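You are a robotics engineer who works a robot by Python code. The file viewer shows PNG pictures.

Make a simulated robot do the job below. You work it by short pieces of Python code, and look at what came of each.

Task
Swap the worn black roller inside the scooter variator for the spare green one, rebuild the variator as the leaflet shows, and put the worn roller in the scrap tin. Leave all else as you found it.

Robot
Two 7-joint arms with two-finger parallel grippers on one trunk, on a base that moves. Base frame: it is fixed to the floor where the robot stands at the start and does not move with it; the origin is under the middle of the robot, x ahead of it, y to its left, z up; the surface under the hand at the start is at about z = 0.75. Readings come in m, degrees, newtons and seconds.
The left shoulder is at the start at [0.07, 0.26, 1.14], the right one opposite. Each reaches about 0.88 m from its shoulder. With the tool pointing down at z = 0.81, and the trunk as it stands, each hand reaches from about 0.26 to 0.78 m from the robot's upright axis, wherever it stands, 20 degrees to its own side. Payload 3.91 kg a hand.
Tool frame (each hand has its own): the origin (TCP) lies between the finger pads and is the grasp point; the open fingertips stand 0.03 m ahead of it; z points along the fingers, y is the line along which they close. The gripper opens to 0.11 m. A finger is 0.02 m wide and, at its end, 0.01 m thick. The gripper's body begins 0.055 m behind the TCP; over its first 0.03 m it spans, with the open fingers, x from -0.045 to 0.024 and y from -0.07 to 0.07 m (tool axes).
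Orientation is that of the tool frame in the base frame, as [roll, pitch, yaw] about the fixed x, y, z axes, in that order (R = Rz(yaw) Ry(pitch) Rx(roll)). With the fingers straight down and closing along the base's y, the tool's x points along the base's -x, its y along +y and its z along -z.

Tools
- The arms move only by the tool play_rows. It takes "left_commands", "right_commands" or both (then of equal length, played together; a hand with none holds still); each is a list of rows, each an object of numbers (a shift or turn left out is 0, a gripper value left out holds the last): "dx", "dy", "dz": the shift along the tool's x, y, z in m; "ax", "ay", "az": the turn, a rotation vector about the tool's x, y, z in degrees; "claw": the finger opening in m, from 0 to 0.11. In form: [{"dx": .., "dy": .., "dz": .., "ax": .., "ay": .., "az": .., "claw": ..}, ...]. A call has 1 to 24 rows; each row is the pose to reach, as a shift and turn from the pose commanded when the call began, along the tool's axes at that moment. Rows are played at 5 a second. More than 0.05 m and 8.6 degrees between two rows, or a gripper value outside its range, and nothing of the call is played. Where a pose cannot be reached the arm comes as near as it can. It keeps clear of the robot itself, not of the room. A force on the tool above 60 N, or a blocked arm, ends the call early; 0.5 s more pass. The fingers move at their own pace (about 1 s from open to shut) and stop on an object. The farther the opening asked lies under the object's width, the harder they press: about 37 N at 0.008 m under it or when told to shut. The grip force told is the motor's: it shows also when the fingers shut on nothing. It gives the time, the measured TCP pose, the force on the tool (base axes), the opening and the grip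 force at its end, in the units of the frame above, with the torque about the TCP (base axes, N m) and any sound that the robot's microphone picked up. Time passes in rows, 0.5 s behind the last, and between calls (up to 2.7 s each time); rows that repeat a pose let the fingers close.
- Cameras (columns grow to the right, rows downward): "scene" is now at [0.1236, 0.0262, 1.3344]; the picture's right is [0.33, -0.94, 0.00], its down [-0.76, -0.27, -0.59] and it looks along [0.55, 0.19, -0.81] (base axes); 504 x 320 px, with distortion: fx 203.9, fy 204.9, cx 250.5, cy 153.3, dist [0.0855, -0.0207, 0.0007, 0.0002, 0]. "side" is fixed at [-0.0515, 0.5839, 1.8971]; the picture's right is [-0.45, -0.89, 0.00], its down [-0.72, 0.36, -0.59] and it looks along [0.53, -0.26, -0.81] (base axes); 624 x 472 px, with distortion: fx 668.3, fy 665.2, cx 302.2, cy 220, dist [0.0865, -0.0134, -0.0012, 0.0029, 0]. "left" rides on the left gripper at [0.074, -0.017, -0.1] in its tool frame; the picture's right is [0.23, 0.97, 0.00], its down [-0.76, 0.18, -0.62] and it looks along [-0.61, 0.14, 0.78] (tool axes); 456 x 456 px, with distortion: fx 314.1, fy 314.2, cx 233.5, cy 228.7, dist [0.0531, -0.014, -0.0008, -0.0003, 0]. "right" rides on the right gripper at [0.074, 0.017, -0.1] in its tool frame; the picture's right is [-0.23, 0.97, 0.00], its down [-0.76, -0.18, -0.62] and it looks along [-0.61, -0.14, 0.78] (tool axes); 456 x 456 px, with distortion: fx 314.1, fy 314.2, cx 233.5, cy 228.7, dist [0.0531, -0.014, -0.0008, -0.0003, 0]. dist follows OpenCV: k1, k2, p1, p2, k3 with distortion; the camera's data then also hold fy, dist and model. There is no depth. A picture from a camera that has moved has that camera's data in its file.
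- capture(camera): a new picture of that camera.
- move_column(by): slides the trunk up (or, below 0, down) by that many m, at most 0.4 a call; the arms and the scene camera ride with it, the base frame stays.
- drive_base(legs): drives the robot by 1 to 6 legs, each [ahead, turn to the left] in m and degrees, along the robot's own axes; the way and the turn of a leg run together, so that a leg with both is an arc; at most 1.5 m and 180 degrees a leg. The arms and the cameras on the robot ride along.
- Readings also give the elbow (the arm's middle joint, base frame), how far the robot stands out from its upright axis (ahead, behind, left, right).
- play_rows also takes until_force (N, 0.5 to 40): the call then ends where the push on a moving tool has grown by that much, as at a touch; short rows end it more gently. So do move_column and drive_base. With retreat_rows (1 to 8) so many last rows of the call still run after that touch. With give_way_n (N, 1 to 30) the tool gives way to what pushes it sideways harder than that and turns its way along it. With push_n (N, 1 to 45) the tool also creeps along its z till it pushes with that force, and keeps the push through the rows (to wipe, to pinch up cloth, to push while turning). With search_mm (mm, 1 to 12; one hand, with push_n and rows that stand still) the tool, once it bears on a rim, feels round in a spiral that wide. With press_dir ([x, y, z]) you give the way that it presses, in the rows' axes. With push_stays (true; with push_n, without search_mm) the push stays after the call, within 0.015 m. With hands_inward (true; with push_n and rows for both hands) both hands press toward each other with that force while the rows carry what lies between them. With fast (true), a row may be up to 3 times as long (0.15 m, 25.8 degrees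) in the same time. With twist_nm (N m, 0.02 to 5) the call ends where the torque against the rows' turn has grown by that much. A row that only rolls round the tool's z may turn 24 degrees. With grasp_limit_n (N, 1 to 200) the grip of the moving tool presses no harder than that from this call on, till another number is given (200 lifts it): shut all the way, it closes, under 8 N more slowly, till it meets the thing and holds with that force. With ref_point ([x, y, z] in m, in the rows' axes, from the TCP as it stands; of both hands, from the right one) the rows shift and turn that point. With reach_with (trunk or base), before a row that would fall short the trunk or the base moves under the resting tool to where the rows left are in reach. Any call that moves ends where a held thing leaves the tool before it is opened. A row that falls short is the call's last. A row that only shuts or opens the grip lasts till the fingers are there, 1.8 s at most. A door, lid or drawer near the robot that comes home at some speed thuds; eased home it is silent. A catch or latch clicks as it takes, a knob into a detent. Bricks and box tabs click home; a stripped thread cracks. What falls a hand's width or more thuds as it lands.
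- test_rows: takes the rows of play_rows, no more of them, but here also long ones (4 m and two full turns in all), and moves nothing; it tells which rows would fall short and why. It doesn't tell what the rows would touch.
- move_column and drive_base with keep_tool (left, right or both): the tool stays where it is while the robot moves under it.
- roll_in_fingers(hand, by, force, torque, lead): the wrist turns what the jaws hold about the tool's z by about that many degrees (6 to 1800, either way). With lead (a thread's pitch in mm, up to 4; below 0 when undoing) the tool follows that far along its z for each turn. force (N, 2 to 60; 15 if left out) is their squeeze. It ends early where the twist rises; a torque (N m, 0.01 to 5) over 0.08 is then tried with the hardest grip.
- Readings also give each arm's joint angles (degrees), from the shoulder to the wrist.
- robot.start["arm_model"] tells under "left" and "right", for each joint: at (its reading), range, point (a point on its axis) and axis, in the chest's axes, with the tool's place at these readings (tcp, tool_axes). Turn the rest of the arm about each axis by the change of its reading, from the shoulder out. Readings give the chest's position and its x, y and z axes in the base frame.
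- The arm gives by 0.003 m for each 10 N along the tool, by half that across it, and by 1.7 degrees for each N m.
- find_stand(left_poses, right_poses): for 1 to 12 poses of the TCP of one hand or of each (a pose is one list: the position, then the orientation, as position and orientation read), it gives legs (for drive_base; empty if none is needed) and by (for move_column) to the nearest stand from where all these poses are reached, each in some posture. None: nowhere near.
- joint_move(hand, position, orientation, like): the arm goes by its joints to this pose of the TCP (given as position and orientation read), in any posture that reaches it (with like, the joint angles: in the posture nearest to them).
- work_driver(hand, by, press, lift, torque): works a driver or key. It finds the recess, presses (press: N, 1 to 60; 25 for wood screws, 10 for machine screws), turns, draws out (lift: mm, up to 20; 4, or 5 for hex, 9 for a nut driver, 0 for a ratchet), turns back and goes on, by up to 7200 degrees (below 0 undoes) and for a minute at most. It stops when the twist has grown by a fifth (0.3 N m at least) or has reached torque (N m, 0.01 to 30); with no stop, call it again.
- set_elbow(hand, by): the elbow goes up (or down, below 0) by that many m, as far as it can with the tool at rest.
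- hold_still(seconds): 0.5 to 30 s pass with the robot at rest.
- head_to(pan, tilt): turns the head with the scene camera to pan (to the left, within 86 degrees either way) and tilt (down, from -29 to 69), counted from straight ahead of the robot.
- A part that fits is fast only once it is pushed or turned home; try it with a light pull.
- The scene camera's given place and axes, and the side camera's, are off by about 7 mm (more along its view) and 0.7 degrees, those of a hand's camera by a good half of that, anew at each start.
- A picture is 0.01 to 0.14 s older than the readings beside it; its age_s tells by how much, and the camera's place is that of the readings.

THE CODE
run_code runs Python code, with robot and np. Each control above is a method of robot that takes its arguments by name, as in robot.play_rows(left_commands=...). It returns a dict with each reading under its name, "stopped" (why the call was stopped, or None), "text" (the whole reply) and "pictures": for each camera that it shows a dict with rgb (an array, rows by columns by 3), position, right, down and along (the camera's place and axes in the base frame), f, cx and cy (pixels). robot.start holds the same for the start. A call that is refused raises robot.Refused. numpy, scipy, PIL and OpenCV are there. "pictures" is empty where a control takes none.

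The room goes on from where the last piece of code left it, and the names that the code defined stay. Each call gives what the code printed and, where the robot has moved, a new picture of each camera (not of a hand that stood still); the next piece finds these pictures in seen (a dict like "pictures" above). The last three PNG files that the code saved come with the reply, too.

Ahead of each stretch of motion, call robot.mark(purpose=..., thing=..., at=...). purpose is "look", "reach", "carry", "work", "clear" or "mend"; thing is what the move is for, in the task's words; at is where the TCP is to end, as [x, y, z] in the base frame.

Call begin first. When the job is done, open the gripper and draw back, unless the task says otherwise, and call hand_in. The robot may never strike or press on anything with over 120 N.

Request:
begin()

```text
The code runs in /workdir/runs/start0.
t: 0.0
left_position: [0.3643, 0.456, 1.0542]
left_orientation: [-180.0, 0.0, 180.0]
left_wrist_force: [-0.6, 0.9, -0.9]
left_torque: [-0.02, 0.01, -0.04]
left_finger_gap: 0.11
left_grip_force: 0.0
left_joint angles: [-9.7, 130.0, 12.9, 125.8, -64.6, 31.0, 141.1]
left_elbow: [0.1416, 0.5453, 1.3793]
right_position: [0.4562, 0.0254, 1.0529]
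right_orientation: [180.0, -0.1, 180.0]
right_wrist_force: [0.3, -0.4, 0.5]
right_torque: [0.02, 0.04, -0.01]
right_finger_gap: 0.1099
right_grip_force: 0.0
right_joint angles: [123.0, -2.9, -100.1, 93.5, -75.8, 32.1, -172.5]
right_elbow: [0.3906, -0.2102, 1.341]
trunk travel left (down, up): [-0.65, 0.29]
robot x, y, heading: [-0.0034, -0.0011, -0.0]
stands out: [0.503, 0.284, 0.63, 0.323]
chest position: [0.0001, 0.0002, 1.1408]
chest axes: [[1.0, 0.0, -0.0001], [0.0, 1.0, -0.0002], [0.0001, 0.0002, 1.0]]
head pan, tilt: [19.4, 54.1]
at 0 s; pictures: scene, right, left, side
```

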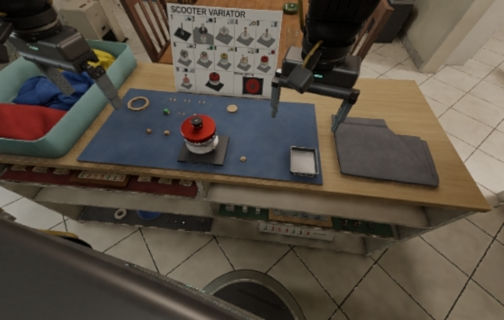

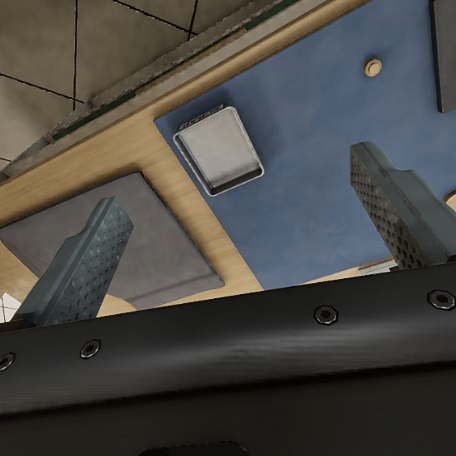

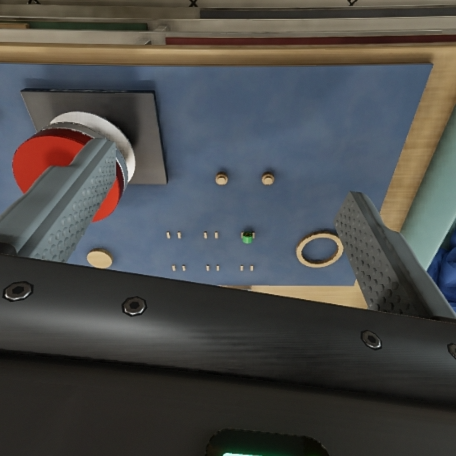

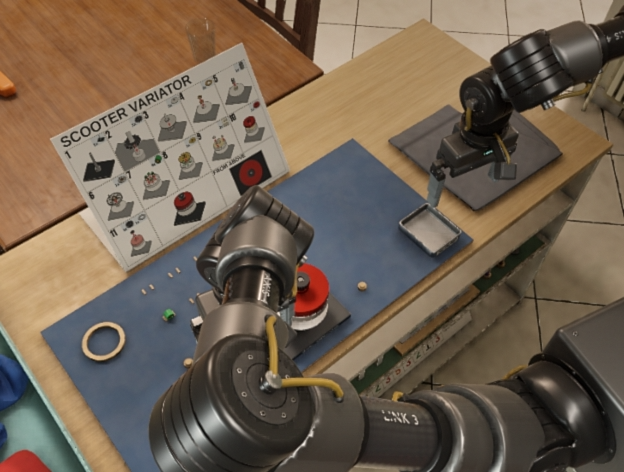

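```python
from PIL import Image
import cv2, os
print(os.getcwd())
print(robot.start.keys())
P=robot.start['pictures']
for k,v in P.items():
    print(k,{a:(b if a!='rgb' else b.shape) for a,b in v.items()})
def crop(p,box,s,name):
    im=Image.fromarray(p['rgb'] if isinstance(p,dict) else p).crop(box)
    im=im.resize((int(im.width*s),int(im.height*s)),Image.LANCZOS); im.save(name)
crop(P['side'],(40,30,300,280),5,'a.png')
crop(P['scene'],(155,0,295,105),9,'b.png')
crop(P['scene'],(110,80,330,190),6,'c.png')
print(robot.start['arm_model'])
```

```text
/workdir/runs/start0
dict_keys(['stopped', 'text', 't', 'left_position', 'left_orientation', 'left_wrist_force', 'left_torque', 'left_finger_gap', 'left_grip_force', 'left_joint angles', 'left_elbow', 'right_position', 'right_orientation', 'right_wrist_force', 'right_torque', 'right_finger_gap', 'right_grip_force', 'right_joint angles', 'right_elbow', 'trunk travel left (down, up)', 'robot x, y, heading', 'stands out', 'chest position', 'chest axes', 'head pan, tilt', 'pictures', 'arm_model'])
scene {'position': array([0.1236, 0.0262, 1.3344]), 'right': array([ 3.326e-01, -9.431e-01,  2.000e-04]), 'down': array([-0.7642, -0.2697, -0.5859]), 'along': array([ 0.5526,  0.1948, -0.8104]), 'f': 203.9, 'cx': 250.5, 'cy': 153.3, 'fy': 204.9, 'dist': array([ 0.0855, -0.0207,  0.0007,  0.0002,  0.    ]), 'model': 'radial', 'age_s': 0.025, 'rgb': (320, 504, 3)}
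right {'position': array([0.3819, 0.0426, 1.1543]), 'right': array([2.277e-01, 9.738e-01, 5.000e-04]), 'down': array([ 0.7616, -0.1784,  0.623 ]), 'along': array([ 0.6067, -0.1415, -0.7823]), 'f': 314.1, 'cx': 233.5, 'cy': 228.7, 'fy': 314.2, 'dist': array([ 0.0531, -0.014 , -0.0008, -0.0003,  0.    ]), 'model': 'radial', 'age_s': 0.028, 'rgb': (456, 456, 3)}
left {'position': array([0.2913, 0.4395, 1.1543]), 'right': array([-2.278e-01,  9.737e-01, -5.000e-04]), 'down': array([0.7605, 0.1782, 0.6245]), 'along': array([ 0.6081,  0.1418, -0.7811]), 'f': 314.1, 'cx': 233.5, 'cy': 228.7, 'fy': 314.2, 'dist': array([ 0.0531, -0.014 , -0.0008, -0.0003,  0.    ]), 'model': 'radial', 'age_s': 0.023, 'rgb': (456, 456, 3)}
side {'position': array([-0.0515,  0.5839,  1.8971]), 'right': array([-0.4473, -0.8944,  0.    ]), 'down': array([-0.7231,  0.3616, -0.5886]), 'along': array([ 0.5264, -0.2632, -0.8085]), 'f': 668.3, 'cx': 302.2, 'cy': 220.0, 'fy': 665.2, 'dist': array([ 0.0865, -0.0134, -0.0012,  0.0029,  0.    ]), 'model': 'radial', 'age_s': 0.046, 'rgb': (472, 624, 3)}
{'left': {'at': [-9.69, 129.96, 12.87, 125.83, -64.62, 31.05, 141.14], 'range': [[-66.0, 170.0], [-23.0, 147.0], [-147.0, 147.0], [2.0, 144.0], [-84.0, 84.0], [-115.0, 115.0], [-172.0, 172.0]], 'point': [[0.0698, 0.1875, 0.0001], [0.0698, 0.2599, 0.0001], [0.0821, 0.3469, 0.072], [0.1414, 0.5454, 0.2399], [0.3336, 0.4311, 0.1707], [0.3648, 0.4562, 0.1043], [0.3648, 0.4562, 0.0493]], 'axis': [[0.0, -1.0, -0.0002], [0.9858, 0.0, -0.1682], [-0.108, -0.7663, -0.6333], [0.0939, 0.6263, -0.7739], [-0.667, -0.5375, -0.516], [-0.6275, 0.7786, 0.0001], [-0.0002, -0.0003, 1.0]], 'slides': [False, False, False, False, False, False, False], 'tcp': [0.3648, 0.4562, -0.0857], 'tool_axes': [[-1.0, -0.0001, -0.0002], [-0.0001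, 1.0, 0.0003], [0.0002, 0.0003, -1.0]]}, 'right': {'at': [122.99, -2.9, -100.08, 93.54, -75.84, 32.14, -172.46], 'range': [[-66.0, 170.0], [-23.0, 147.0], [-147.0, 147.0], [2.0, 144.0], [-84.0, 84.0], [-115.0, 115.0], [-172.0, 172.0]], 'point': [[0.0698, -0.1881, 0.0], [0.0698, -0.2604, 0.0], [0.1649, -0.2547, 0.0618], [0.3884, -0.2108, 0.2005], [0.4149, 0.0197, 0.169], [0.4558, 0.0251, 0.1033], [0.4558, 0.0251, 0.0483]], 'axis': [[0.0, -1.0, -0.0002], [0.5447, 0.0002, -0.8387], [0.8376, 0.0504, 0.544], [-0.5437, 0.1746, 0.8209], [0.8393, 0.1111, 0.5322], [-0.1313, 0.9913, 0.0002], [0.0002, 0.0002, -1.0]], 'slides': [False, False, False, False, False, False, False], 'tcp': [0.4558, 0.0251, -0.0867], 'tool_axes': [[-1.0, -0.0001, -0.0002], [-0.0001, 1.0, 0.0002], [0.0002, 0.0002, -1.0]]}}
at 0 s; pictures: a.png, b.png, c.png
```

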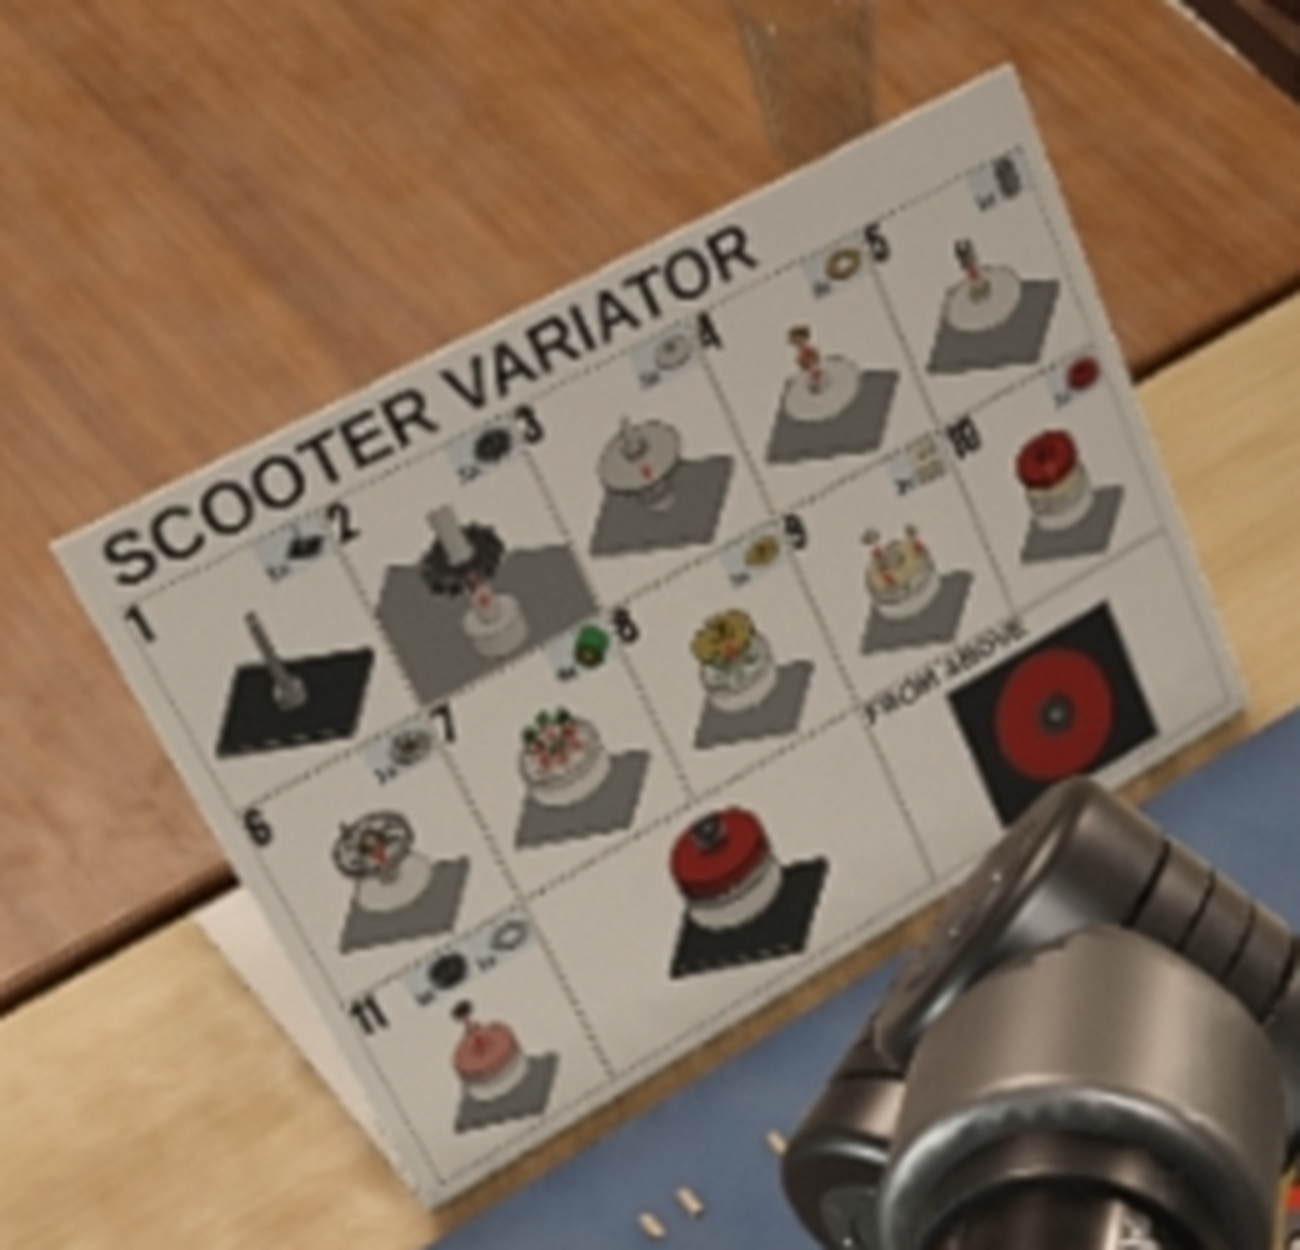

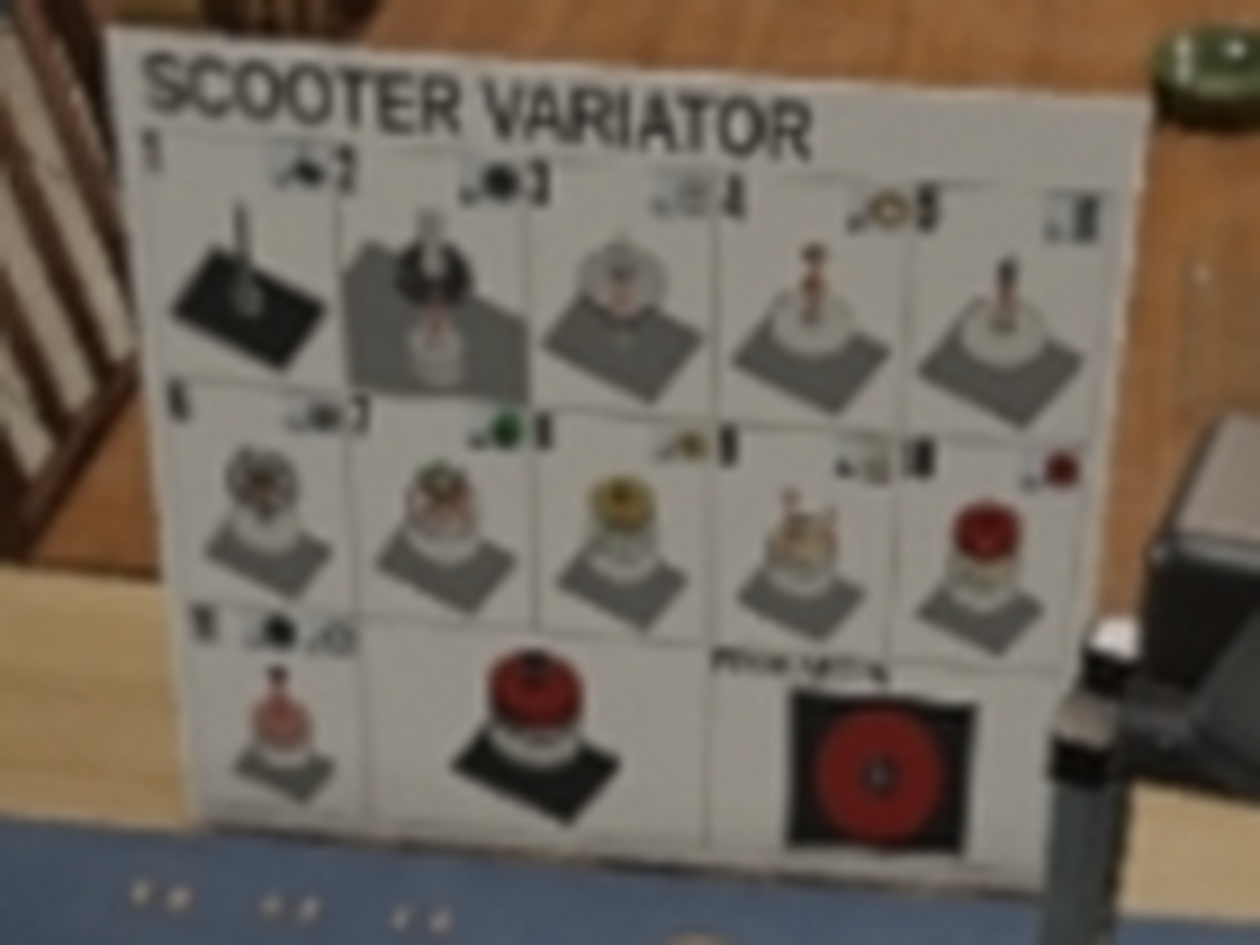

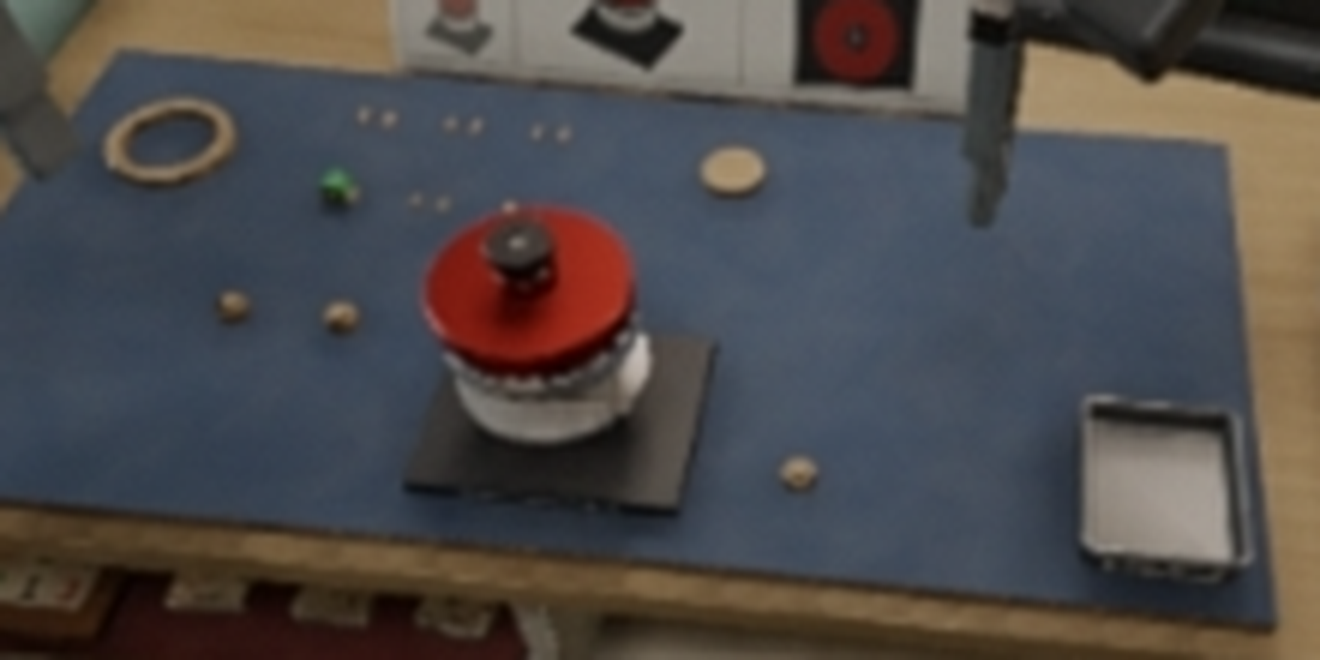

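```python
def avg(cam,n=8):
    ims=[];
    for i in range(n):
        r=robot.capture(camera=cam); p=r['pictures'][cam]; ims.append(p['rgb'].astype(float))
    p=dict(p); p['rgb']=np.clip(np.mean(ims,0),0,255).round().astype(np.uint8); return p
S0={c:avg(c) for c in ['side','scene','left','right']}
crop(S0['left'],(0,60,360,300),4,'a.png')
crop(S0['side'],(70,230,400,400),4.5,'b.png')
crop(S0['scene'],(165,100,245,175),14,'c.png')
```

```text
at 0 s; pictures: a.png, b.png, c.png
```

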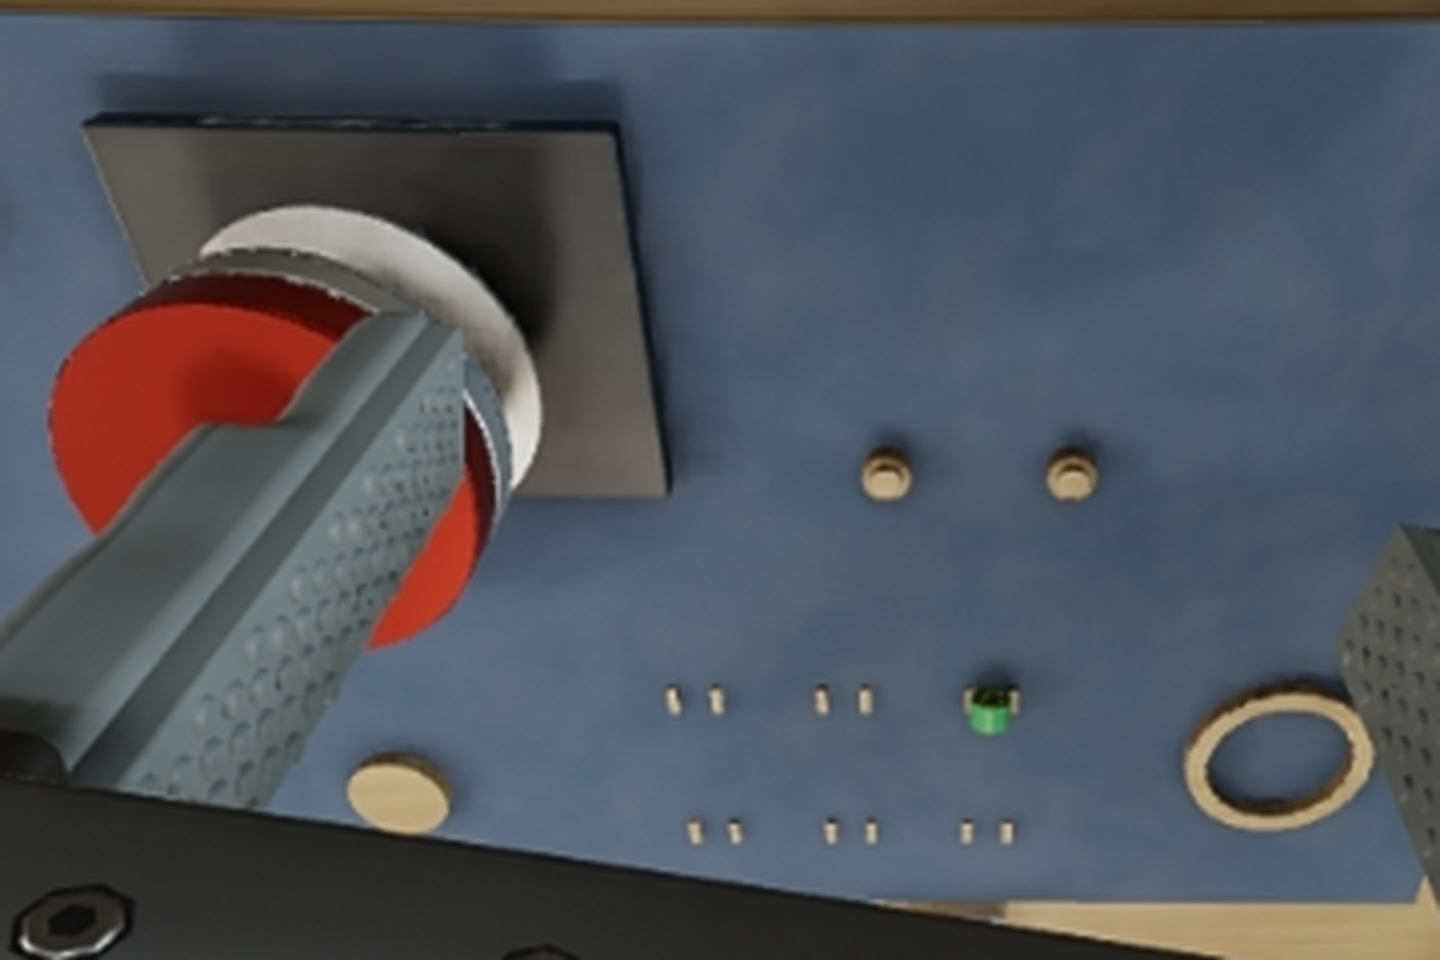

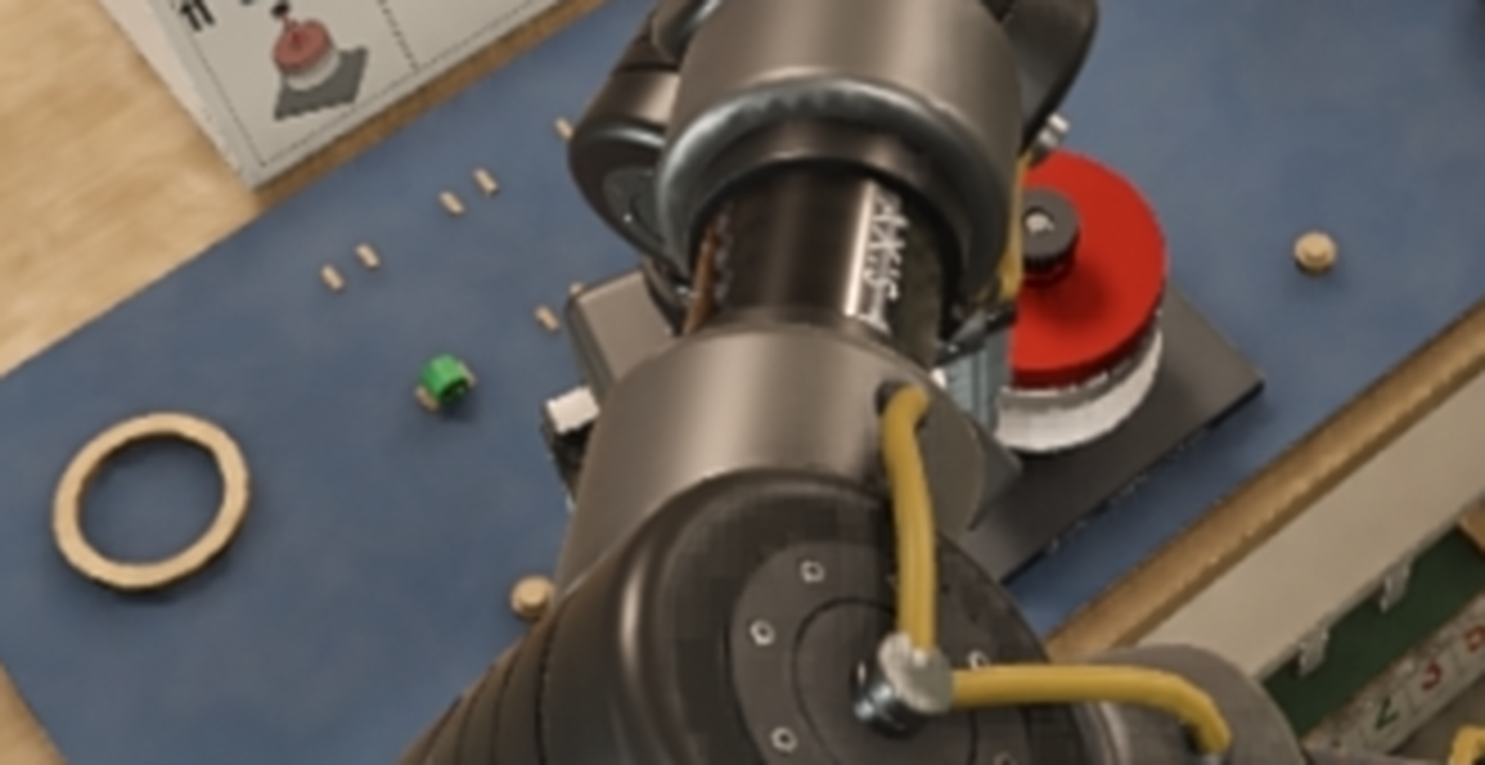

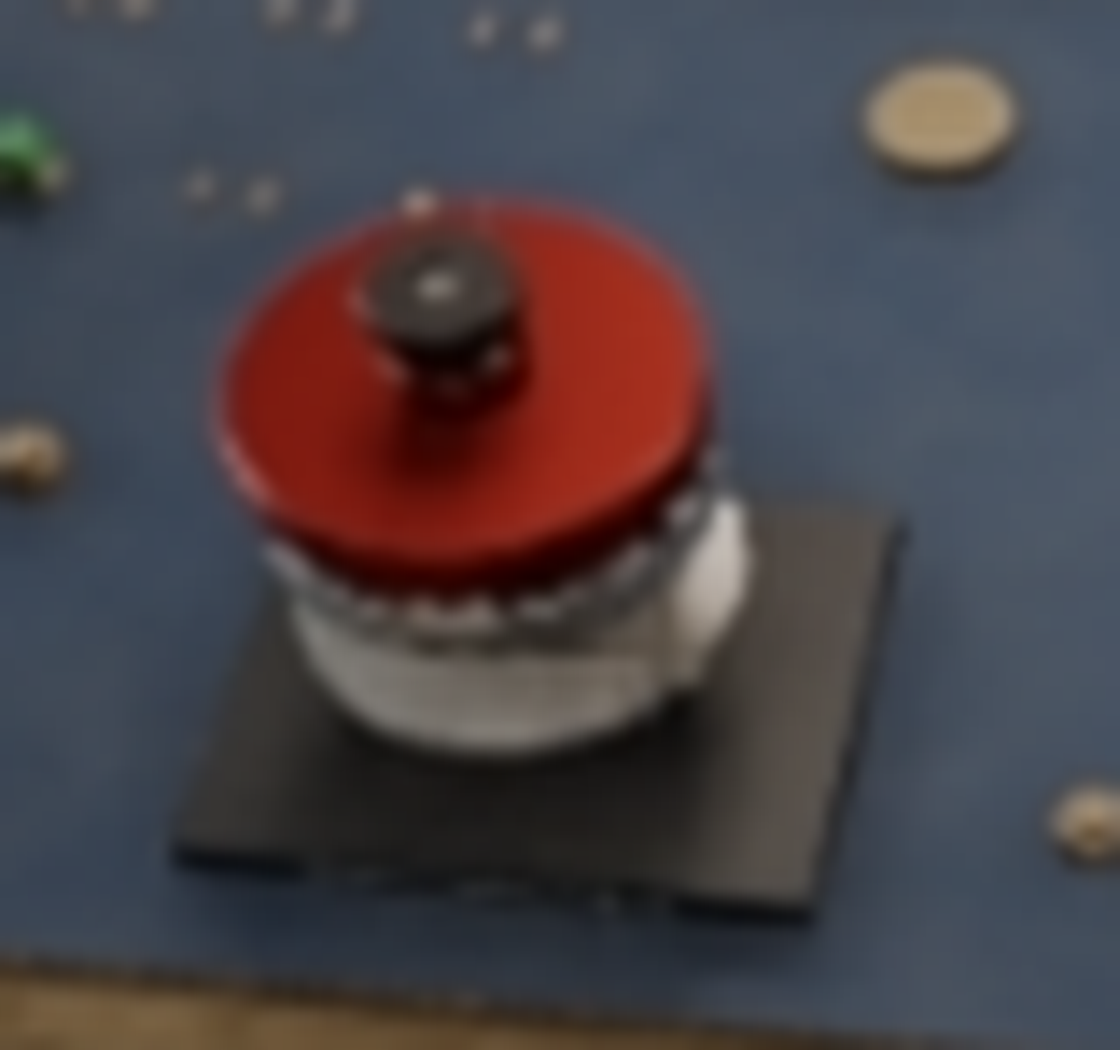

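```python
from scipy.spatial.transform import Rotation as Rot
def KM(p): return np.array([[p['f'],0,p['cx']],[0,p['fy'],p['cy']],[0,0,1.]])
def Rm(p):
    M=np.array([p['right'],p['down'],p['along']],float).T
    u,s,vt=np.linalg.svd(M); return u@vt
def ray(p,uv):
    n=cv2.undistortPoints(np.array([[uv]],float),KM(p),np.array(p['dist'],float))[0,0]
    d=Rm(p)@np.array([n[0],n[1],1.]); return np.array(p['position'],float),d/np.linalg.norm(d)
def onz(p,uv,z):
    o,d=ray(p,uv); return o+d*(z-o[2])/d[2]
def proj(p,X):
    X=np.atleast_2d(np.array(X,float)); Y=(X-p['position'])@Rm(p)
    uv,_=cv2.projectPoints(Y,np.zeros(3),np.zeros(3),KM(p),np.array(p['dist'],float)); return uv[:,0]
def tri(obs):
    A=np.zeros((3,3));b=np.zeros(3)
    for p,uv in obs:
        o,d=ray(p,uv); M=np.eye(3)-np.outer(d,d); A+=M;b+=M@o
    X=np.linalg.solve(A,b)
    return X,[np.round(proj(p,X)[0]-uv,1) for p,uv in obs]
np.set_printoptions(precision=4,suppress=True)
L=lambda x,y:(x/4-.5+0,y/4-.5+60)
Sd=lambda x,y:(x/4.5-.5+70,y/4.5-.5+230)
Sc=lambda x,y:(x/6-.5+110,y/6-.5+80)
Sc2=lambda x,y:(x/14-.5+165,y/14-.5+100)
sl,ss,sc,sr=S0['left'],S0['side'],S0['scene'],S0['right']
F={'ring':[(sl,L(1279,759)),(ss,Sd(151,502)),(sc,Sc(170,139))],
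'green':[(sl,L(990,710)),(ss,Sd(445,380)),(sc,Sc(337,187))],
'pegL':[(sl,L(1072,480)),(ss,Sd(532,595)),(sc,Sc(232,303))],
'pegM':[(sl,L(886,480)),(sc,Sc(341,314))],
'pegR':[(ss,Sd(1315,250)),(sc,Sc(798,470)),(sr,(373,68))],
'disc':[(sl,L(398,797)),(sc,Sc(733,169))],
'nut':[(ss,Sd(1038,222)),(sc,Sc2(437,287))],
'plateNR':[(sl,L(85,126)),(ss,Sd(1262,378)),(sc,Sc2(812,903))],
'plateNL':[(sl,L(613,135)),(sc,Sc2(175,843))],
}
for k,o in F.items():
    print(k,*tri(o),[onz(p,uv,.755)[:2] for p,uv in o])
```

```text
ring [0.5936 0.6619 0.7759] [array([ 5.6, -0.1]), array([2.4, 0.1]), array([ 1.7, -0.5])] [array([0.6126, 0.6651]), array([0.6079, 0.6673]), array([0.6063, 0.6904])]
green [0.5914 0.5379 0.7783] [array([ 4.2, -1.3]), array([2.3, 0.1]), array([ 1., -1.])] [array([0.6143, 0.5379]), array([0.607 , 0.5407]), array([0.6044, 0.5599])]
pegL [0.4853 0.5396 0.7778] [array([ 5.5, -2.3]), array([2.4, 0.1]), array([ 1.6, -1.4])] [array([0.5025, 0.5391]), array([0.4984, 0.5425]), array([0.4924, 0.5619])]
pegM [0.4935 0.4715 0.7859] [array([ 1.3, -4.3]), array([ 0.7, -1.5])] [array([0.5177, 0.4737]), array([0.507 , 0.4949])]
pegR [0.4968 0.1809 0.7541] [array([-1. ,  0.9]), array([ 1.7, -0.7]), array([ 2.4, -4.2])] [array([0.4972, 0.1785]), array([0.4914, 0.1851]), array([0.5004, 0.1782])]
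disc [0.6941 0.307  0.7766] [array([ 0.3, -1.6]), array([ 0.1, -0.7])] [array([0.7212, 0.2989]), array([0.7124, 0.3168])]
nut [0.4807 0.3212 0.9036] [array([0.3, 1.7]), array([ 0.5, -0.9])] [array([0.5641, 0.2806]), array([0.5988, 0.4225])]
plateNR [0.4433 0.2338 0.773 ] [array([ 2.7, -4.9]), array([1.1, 0.1]), array([ 0.8, -2. ])] [array([0.457 , 0.2201]), array([0.4524, 0.2299]), array([0.4455, 0.2398])]
plateNL [0.4064 0.3765 0.7795] [array([ 2.1, -6.6]), array([ 1.3, -1.9])] [array([0.4219, 0.3704]), array([0.4105, 0.3918])]
at 0 s; pictures: none, as the robot has not moved
```

```python
import pickle
ST={'r':robot.start}
def eul(o): return Rot.from_euler('xyz',o,degrees=True)
def pose(h='left',r=None):
    r=r or ST['r']; return np.array(r[h+'_position'],float),eul(r[h+'_orientation'])
CMD={h:pose(h) for h in ('left','right')}
def Rd(yaw=0,tilt=None):
    R=Rot.from_euler('z',yaw,degrees=True)*eul([180,0,180])
    return R
def show(r,h='left'):
    print('t',r['t'],'stop',r['stopped'],'|',h,r[h+'_position'],r[h+'_orientation'],'F',r[h+'_wrist_force'],'T',r[h+'_torque'],'gap',r[h+'_finger_gap'],'grip',r[h+'_grip_force'],'J',r[h+'_joint angles'])
def mkrows(h,poses):
    p0,R0=CMD[h]; rows=[]
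    for q in poses:
        d=R0.inv().apply(np.array(q[0])-p0); a=(R0.inv()*q[1]).as_rotvec(degrees=True)
        row=dict(dx=d[0],dy=d[1],dz=d[2],ax=a[0],ay=a[1],az=a[2])
        if len(q)>2 and q[2] is not None: row['claw']=q[2]
        rows.append({k:float(v) for k,v in row.items()})
    return rows
def interp(a,b,step=0.04,astep=8,n=None,claw=None,claw0=None):
    (p0,R0),(p1,R1)=a[:2],b[:2]; p0=np.array(p0,float);p1=np.array(p1,float)
    rv=(R0.inv()*R1).as_rotvec()
    n=n or max(1,int(np.ceil(np.linalg.norm(p1-p0)/step)),int(np.ceil(np.degrees(np.linalg.norm(rv))/astep)))
    return [(p0+(p1-p0)*i/n,R0*Rot.from_rotvec(rv*i/n),claw) for i in range(1,n+1)]
def play(h,poses,**kw):
    r=robot.play_rows(**{h+'_commands':mkrows(h,poses)},**kw); ST['r']=r
    if r['stopped'] or any(k in kw for k in('push_n','give_way_n','search_mm')): CMD[h]=pose(h)
    else: CMD[h]=(np.array(poses[-1][0],float),poses[-1][1])
    show(r,h); return r
def go(h,p,R=None,claw=None,step=0.04,astep=8,n=None,**kw):
    R=R if R is not None else CMD[h][1]
    return play(h,interp(CMD[h],(p,R),step,astep,n,claw),**kw)
V={}
def snap(name,h='left',n=4):
    p=avg(h,n); p['tp'],p['tR']=pose(h); p['gap']=ST['r'][h+'_finger_gap']; V[name]=p; return p
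sl['tp'],sl['tR']=pose('left'); V['s0']=sl
robot.mark(purpose='reach',thing='variator nut',at=[0.48,0.32,0.985])
r=go('left',[0.48,0.32,0.985],Rd(0),claw=0.07,step=0.03)
print(r['text'])
p=snap('v1'); crop(p,(0,0,456,330),3,'a.png')
```

```text
t 2.1 stop None | left [0.478, 0.3209, 0.9855] [-180.0, 0.0, 180.0] F [-0.1, -0.5, 0.3] T [-0.01, -0.02, 0.01] gap 0.0696 grip 0.1 J [-46.6, 142.2, 43.6, 115.4, -61.1, 22.9, 159.7]
t: 2.1
left_position: [0.478, 0.3209, 0.9855]
left_orientation: [-180.0, 0.0, 180.0]
left_wrist_force: [-0.1, -0.5, 0.3]
left_torque: [-0.01, -0.02, 0.01]
left_finger_gap: 0.0696
left_grip_force: 0.1
left_joint angles: [-46.6, 142.2, 43.6, 115.4, -61.1, 22.9, 159.7]
left_elbow: [0.3113, 0.4752, 1.3384]
right_position: [0.4556, 0.0263, 1.0532]
right_orientation: [-179.9, -0.1, 180.0]
right_wrist_force: [-0.6, -0.3, 0.0]
right_torque: [-0.05, -0.02, 0.02]
right_finger_gap: 0.1099
right_grip_force: 0.1
right_joint angles: [123.0, -3.0, -100.1, 93.5, -75.8, 32.2, -172.5]
right_elbow: [0.3891, -0.2112, 1.341]
left joints allow a turn about the tool's z of: [330.0, -10.0]
trunk travel left (down, up): [-0.65, 0.29]
robot x, y, heading: [-0.0034, -0.0011, -0.0]
stands out: [0.528, 0.284, 0.557, 0.323]
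chest position: [-0.0006, 0.0019, 1.1383]
chest axes: [[1.0, 0.0001, 0.0004], [-0.0001, 1.0, -0.0008], [-0.0004, 0.0008, 1.0]]
head pan, tilt: [19.4, 54.1]
at 2 s; pictures: scene, left, side, a.png
```

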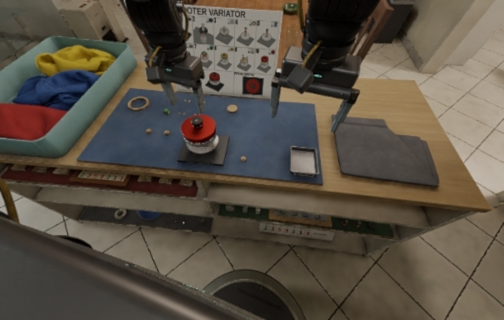

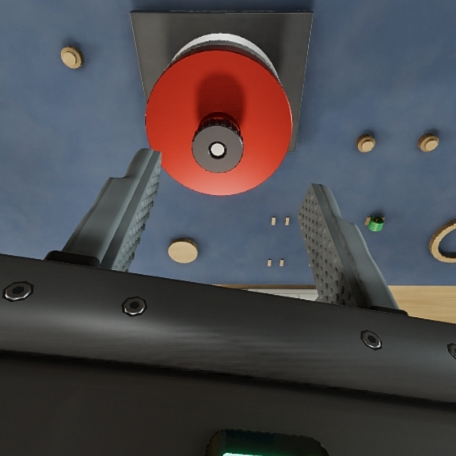

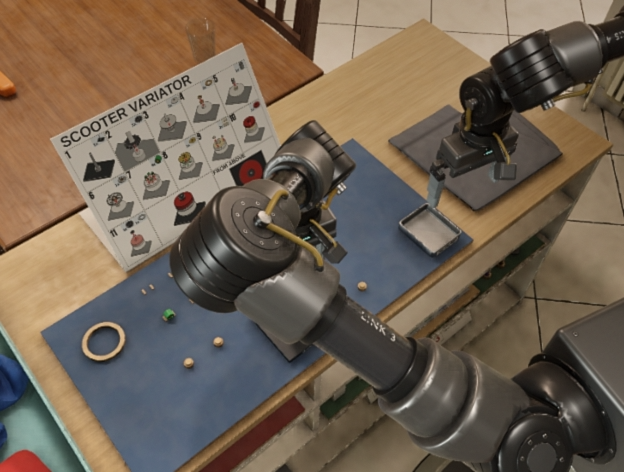

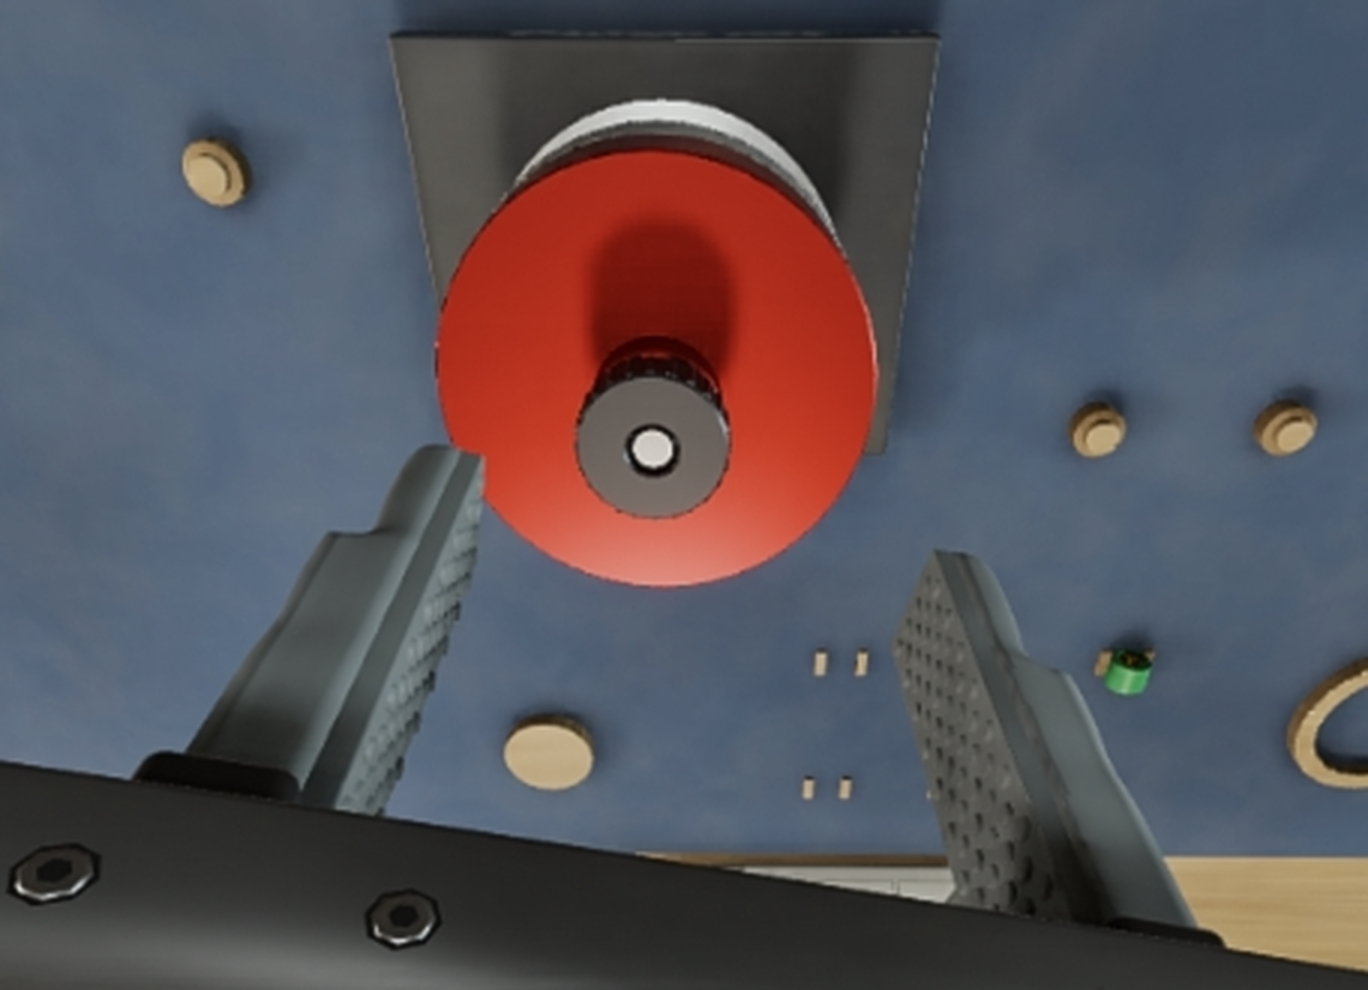

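```python
def grid(p,box,s,name,marks=None,stepg=10):
    from PIL import ImageDraw
    im=Image.fromarray(p['rgb']).crop(box); im=im.resize((int(im.width*s),int(im.height*s)),Image.BICUBIC)
    d=ImageDraw.Draw(im)
    if stepg:
      for x in range((box[0]//stepg+1)*stepg,box[2],stepg):
        X=(x+.5-box[0])*s; d.line([X,0,X,8],fill='yellow'); d.text((X+2,8),str(x),fill='yellow')
      for y in range((box[1]//stepg+1)*stepg,box[3],stepg):
        Y=(y+.5-box[1])*s; d.line([0,Y,8,Y],fill='yellow'); d.text((10,Y-5),str(y),fill='yellow')
    if marks is not None:
        for u,v in marks:
            X=(u+.5-box[0])*s;Y=(v+.5-box[1])*s; d.ellipse([X-1.5,Y-1.5,X+1.5,Y+1.5],fill='cyan')
    im.save(name)
def blobs(p,thr=25,amin=3):
    a=p['rgb'].astype(float); w=a[...,0]-a[...,2]
    m=((w>thr-15)&(a[...,1]>a[...,0]*0.65)&(a[...,0]>90)).astype(np.uint8)
    n,lab,st,cen=cv2.connectedComponentsWithStats(m)
    out=[]
    for i in range(1,n):
        if amin<=st[i,4]<3000: out.append((np.round(cen[i],1).tolist(),int(st[i,4]),st[i,2:4].tolist()))
    return out
S1={'side':avg('side'),'scene':avg('scene')}
for k,p in (('s0',V['s0']),('v1',V['v1'])):
    print(k,blobs(p))
print('side',[b for b in blobs(S0['side']) if 240<b[0][1]<400 and 60<b[0][0]<400])
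print('side1',[b for b in blobs(S1['side']) if 240<b[0][1]<400 and 60<b[0][0]<400])
print('scene',[b for b in blobs(S0['scene'],18,1) if 92<b[0][1]<170 and 120<b[0][0]<260])
print('right',blobs(S0['right']))
grid(V['v1'],(170,90,270,190),12,'a.png')
```

```text
s0 [([331.3, 2.8], 1520, [254, 8]), ([351.8, 0.4], 5, [3, 2]), ([39.5, 7.4], 190, [41, 7]), ([214.0, 7.0], 9, [9, 1]), ([63.1, 17.4], 220, [128, 5]), ([410.0, 34.0], 11, [11, 1]), ([87.5, 64.0], 4, [4, 1]), ([36.5, 105.0], 4, [4, 3]), ([60.7, 119.1], 166, [30, 12]), ([82.2, 124.0], 5, [4, 3]), ([49.4, 127.4], 5, [4, 2]), ([75.8, 130.6], 51, [36, 11]), ([140.7, 162.9], 835, [61, 51]), ([24.0, 141.0], 3, [3, 3]), ([78.1, 153.5], 30, [20, 24]), ([19.0, 145.0], 3, [3, 3]), ([12.0, 159.5], 4, [1, 4]), ([34.2, 182.0], 52, [33, 29]), ([12.0, 169.5], 4, [1, 4]), ([221.0, 179.7], 94, [13, 10]), ([267.3, 179.6], 98, [12, 11]), ([102.9, 199.1], 55, [25, 47]), ([116.0, 206.5], 4, [3, 4]), ([111.0, 213.0], 7, [7, 7]), ([103.0, 218.7], 3, [3, 2]), ([167.9, 234.6], 15, [3, 6]), ([178.9, 234.3], 15, [3, 6]), ([205.0, 234.5], 16, [3, 6]), ([215.9, 234.5], 16, [3, 6]), ([241.7, 234.1], 7, [2, 5]), ([253.4, 234.6], 8, [2, 5]), ([319.6, 249.6], 562, [48, 35]), ([99.3, 259.2], 359, [26, 18]), ([173.2, 267.1], 11, [3, 5]), ([183.5, 267.5], 8, [2, 4]), ([207.5, 267.5], 8, [2, 4]), ([217.5, 267.5], 8, [2, 4]), ([241.2, 267.5], 10, [3, 4]), ([251.1, 267.4], 11, [3, 4]), ([315.7, 293.2], 1733, [147, 30])]
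v1 [([224.5, 44.0], 8, [8, 1]), ([70.4, 57.5], 336, [20, 22]), ([198.0, 46.0], 3, [3, 1]), ([236.0, 46.0], 3, [3, 1]), ([175.6, 56.9], 18, [9, 9]), ([266.0, 63.8], 4, [3, 3]), ([155.4, 81.5], 68, [22, 37]), ([278.9, 80.7], 16, [8, 12]), ([290.0, 105.0], 3, [1, 3]), ([145.0, 109.5], 4, [1, 4]), ([291.0, 110.0], 3, [1, 3]), ([291.5, 115.5], 12, [2, 6]), ([291.6, 136.9], 40, [6, 30]), ([145.0, 128.5], 6, [1, 6]), ([216.9, 149.0], 1455, [50, 45]), ([365.7, 144.5], 208, [18, 16]), ([428.4, 143.7], 224, [21, 16]), ([216.8, 148.3], 97, [13, 12]), ([151.5, 149.2], 4, [4, 3]), ([163.2, 165.5], 28, [15, 28]), ([274.5, 171.5], 4, [4, 4]), ([268.5, 177.5], 6, [6, 6]), ([263.0, 182.0], 3, [3, 3]), ([181.0, 184.1], 7, [7, 5]), ([258.5, 185.0], 4, [4, 3]), ([187.0, 187.7], 3, [3, 2]), ([253.0, 188.2], 5, [5, 3]), ([191.5, 189.5], 4, [4, 2]), ([220.2, 193.9], 81, [48, 6]), ([247.5, 190.5], 4, [4, 2]), ([273.0, 220.5], 26, [5, 8]), ([286.7, 220.6], 27, [4, 8]), ([367.1, 220.5], 31, [5, 8]), ([440.8, 244.7], 411, [27, 40]), ([182.5, 251.6], 523, [30, 22]), ([268.9, 262.4], 17, [3, 6]), ([281.3, 262.4], 21, [4, 6]), ([232.0, 285.1], 93, [33, 4]), ([251.0, 285.0], 3, [3, 1]), ([426.1, 301.1], 2042, [68, 39]), ([292.4, 292.2], 403, [73, 14])]
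side [([195.4, 258.4], 13, [4, 4]), ([303.8, 259.6], 31, [9, 8]), ([245.2, 262.6], 27, [9, 5]), ([265.5, 264.5], 30, [8, 6]), ([297.7, 280.7], 177, [17, 33]), ([314.0, 265.3], 7, [7, 4]), ([177.5, 270.0], 14, [4, 5]), ([322.0, 271.0], 7, [7, 7]), ([169.9, 274.8], 17, [5, 5]), ([361.8, 285.2], 63, [10, 9]), ([317.4, 315.2], 719, [58, 47]), ([151.4, 286.6], 16, [5, 5]), ([214.5, 290.0], 10, [4, 7]), ([143.4, 291.2], 16, [4, 5]), ([191.2, 300.3], 19, [5, 6]), ([286.6, 300.3], 7, [4, 3]), ([277.3, 305.7], 3, [2, 2]), ([173.1, 313.1], 7, [3, 4]), ([164.3, 318.1], 12, [4, 5]), ([102.8, 340.6], 640, [45, 40]), ([285.5, 325.5], 4, [2, 4]), ([246.3, 338.1], 14, [13, 2]), ([220.2, 351.8], 12, [6, 10]), ([284.9, 350.3], 15, [5, 6]), ([209.9, 366.0], 85, [5, 25]), ([249.8, 356.6], 20, [5, 6]), ([238.7, 370.4], 28, [6, 6]), ([177.5, 380.8], 41, [17, 21]), ([261.0, 379.5], 4, [1, 4]), ([243.6, 393.7], 26, [6, 6]), ([161.2, 396.2], 12, [8, 9])]
side1 [([261.0, 241.4], 30, [8, 6]), ([275.9, 241.7], 13, [5, 4]), ([179.0, 246.5], 8, [1, 8]), ([235.6, 246.9], 36, [12, 11]), ([249.0, 243.8], 6, [3, 3]), ([169.9, 274.5], 17, [5, 4]), ([361.8, 285.2], 63, [10, 9]), ([151.2, 286.4], 16, [5, 4]), ([143.3, 291.3], 18, [5, 6]), ([190.9, 300.7], 10, [5, 4]), ([348.6, 303.4], 5, [3, 3]), ([237.7, 308.3], 6, [3, 3]), ([361.5, 312.1], 13, [6, 3]), ([173.0, 312.8], 6, [3, 3]), ([362.8, 317.8], 17, [5, 6]), ([164.3, 318.1], 12, [4, 5]), ([102.8, 340.6], 631, [45, 40]), ([367.4, 321.2], 5, [2, 3]), ([274.8, 335.6], 108, [31, 18]), ([217.8, 341.0], 77, [11, 9]), ([317.2, 345.2], 4, [3, 2]), ([188.0, 362.0], 80, [11, 9]), ([371.4, 395.0], 68, [11, 12]), ([363.5, 394.4], 13, [4, 4])]
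scene [([137.4, 102.7], 116, [22, 14]), ([170.0, 99.0], 1, [1, 1]), ([174.3, 99.3], 3, [2, 2]), ([231.7, 107.5], 71, [11, 8]), ([168.0, 112.0], 1, [1, 1]), ([195.1, 114.4], 11, [8, 2]), ([204.0, 114.0], 3, [3, 1]), ([210.5, 117.0], 8, [8, 6]), ([190.0, 116.0], 1, [1, 1]), ([185.5, 118.5], 2, [2, 2]), ([196.0, 120.0], 3, [3, 1]), ([215.0, 122.5], 2, [1, 2]), ([181.0, 124.0], 1, [1, 1]), ([180.5, 131.1], 10, [3, 9]), ([148.3, 129.9], 9, [4, 3]), ([166.3, 131.5], 14, [5, 4]), ([203.9, 146.3], 197, [33, 17]), ([185.5, 139.5], 2, [2, 2]), ([210.0, 139.5], 2, [1, 2]), ([191.0, 143.0], 1, [1, 1]), ([196.5, 143.6], 10, [6, 2]), ([203.0, 143.0], 1, [1, 1]), ([242.6, 157.9], 21, [6, 5]), ([135.5, 169.0], 2, [2, 1])]
right [([164.1, 7.5], 984, [76, 22]), ([203.7, 3.3], 95, [17, 10]), ([277.2, 1.3], 24, [10, 4]), ([249.7, 2.7], 3, [2, 2]), ([267.0, 5.5], 4, [3, 2]), ([263.7, 7.7], 3, [2, 2]), ([257.5, 12.7], 30, [10, 7]), ([150.5, 17.0], 10, [8, 3]), ([226.6, 17.5], 12, [8, 4]), ([235.5, 26.3], 104, [29, 18]), ([162.6, 23.3], 34, [15, 7]), ([219.8, 25.4], 5, [3, 2]), ([166.3, 29.0], 15, [5, 5]), ([211.0, 29.9], 29, [6, 7]), ([197.8, 40.9], 252, [43, 20]), ([193.9, 51.1], 40, [15, 9]), ([165.0, 54.5], 4, [3, 2]), ([179.3, 59.6], 37, [13, 8]), ([157.3, 59.3], 3, [2, 2]), ([372.7, 67.7], 223, [18, 18]), ([125.6, 84.3], 576, [53, 39]), ([166.5, 67.5], 13, [7, 4]), ([157.4, 72.5], 31, [9, 7]), ([55.0, 132.0], 3, [3, 1]), ([451.2, 202.2], 125, [12, 18]), ([17.9, 242.2], 76, [17, 12]), ([13.4, 282.9], 1869, [40, 84]), ([30.5, 251.8], 11, [6, 4]), ([44.0, 257.6], 69, [17, 11]), ([359.0, 270.4], 740, [97, 29]), ([186.7, 276.7], 3, [2, 2]), ([123.7, 282.7], 3, [2, 2]), ([114.9, 305.3], 630, [43, 26]), ([167.2, 294.7], 33, [12, 7])]
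at 2 s; pictures: a.png
```

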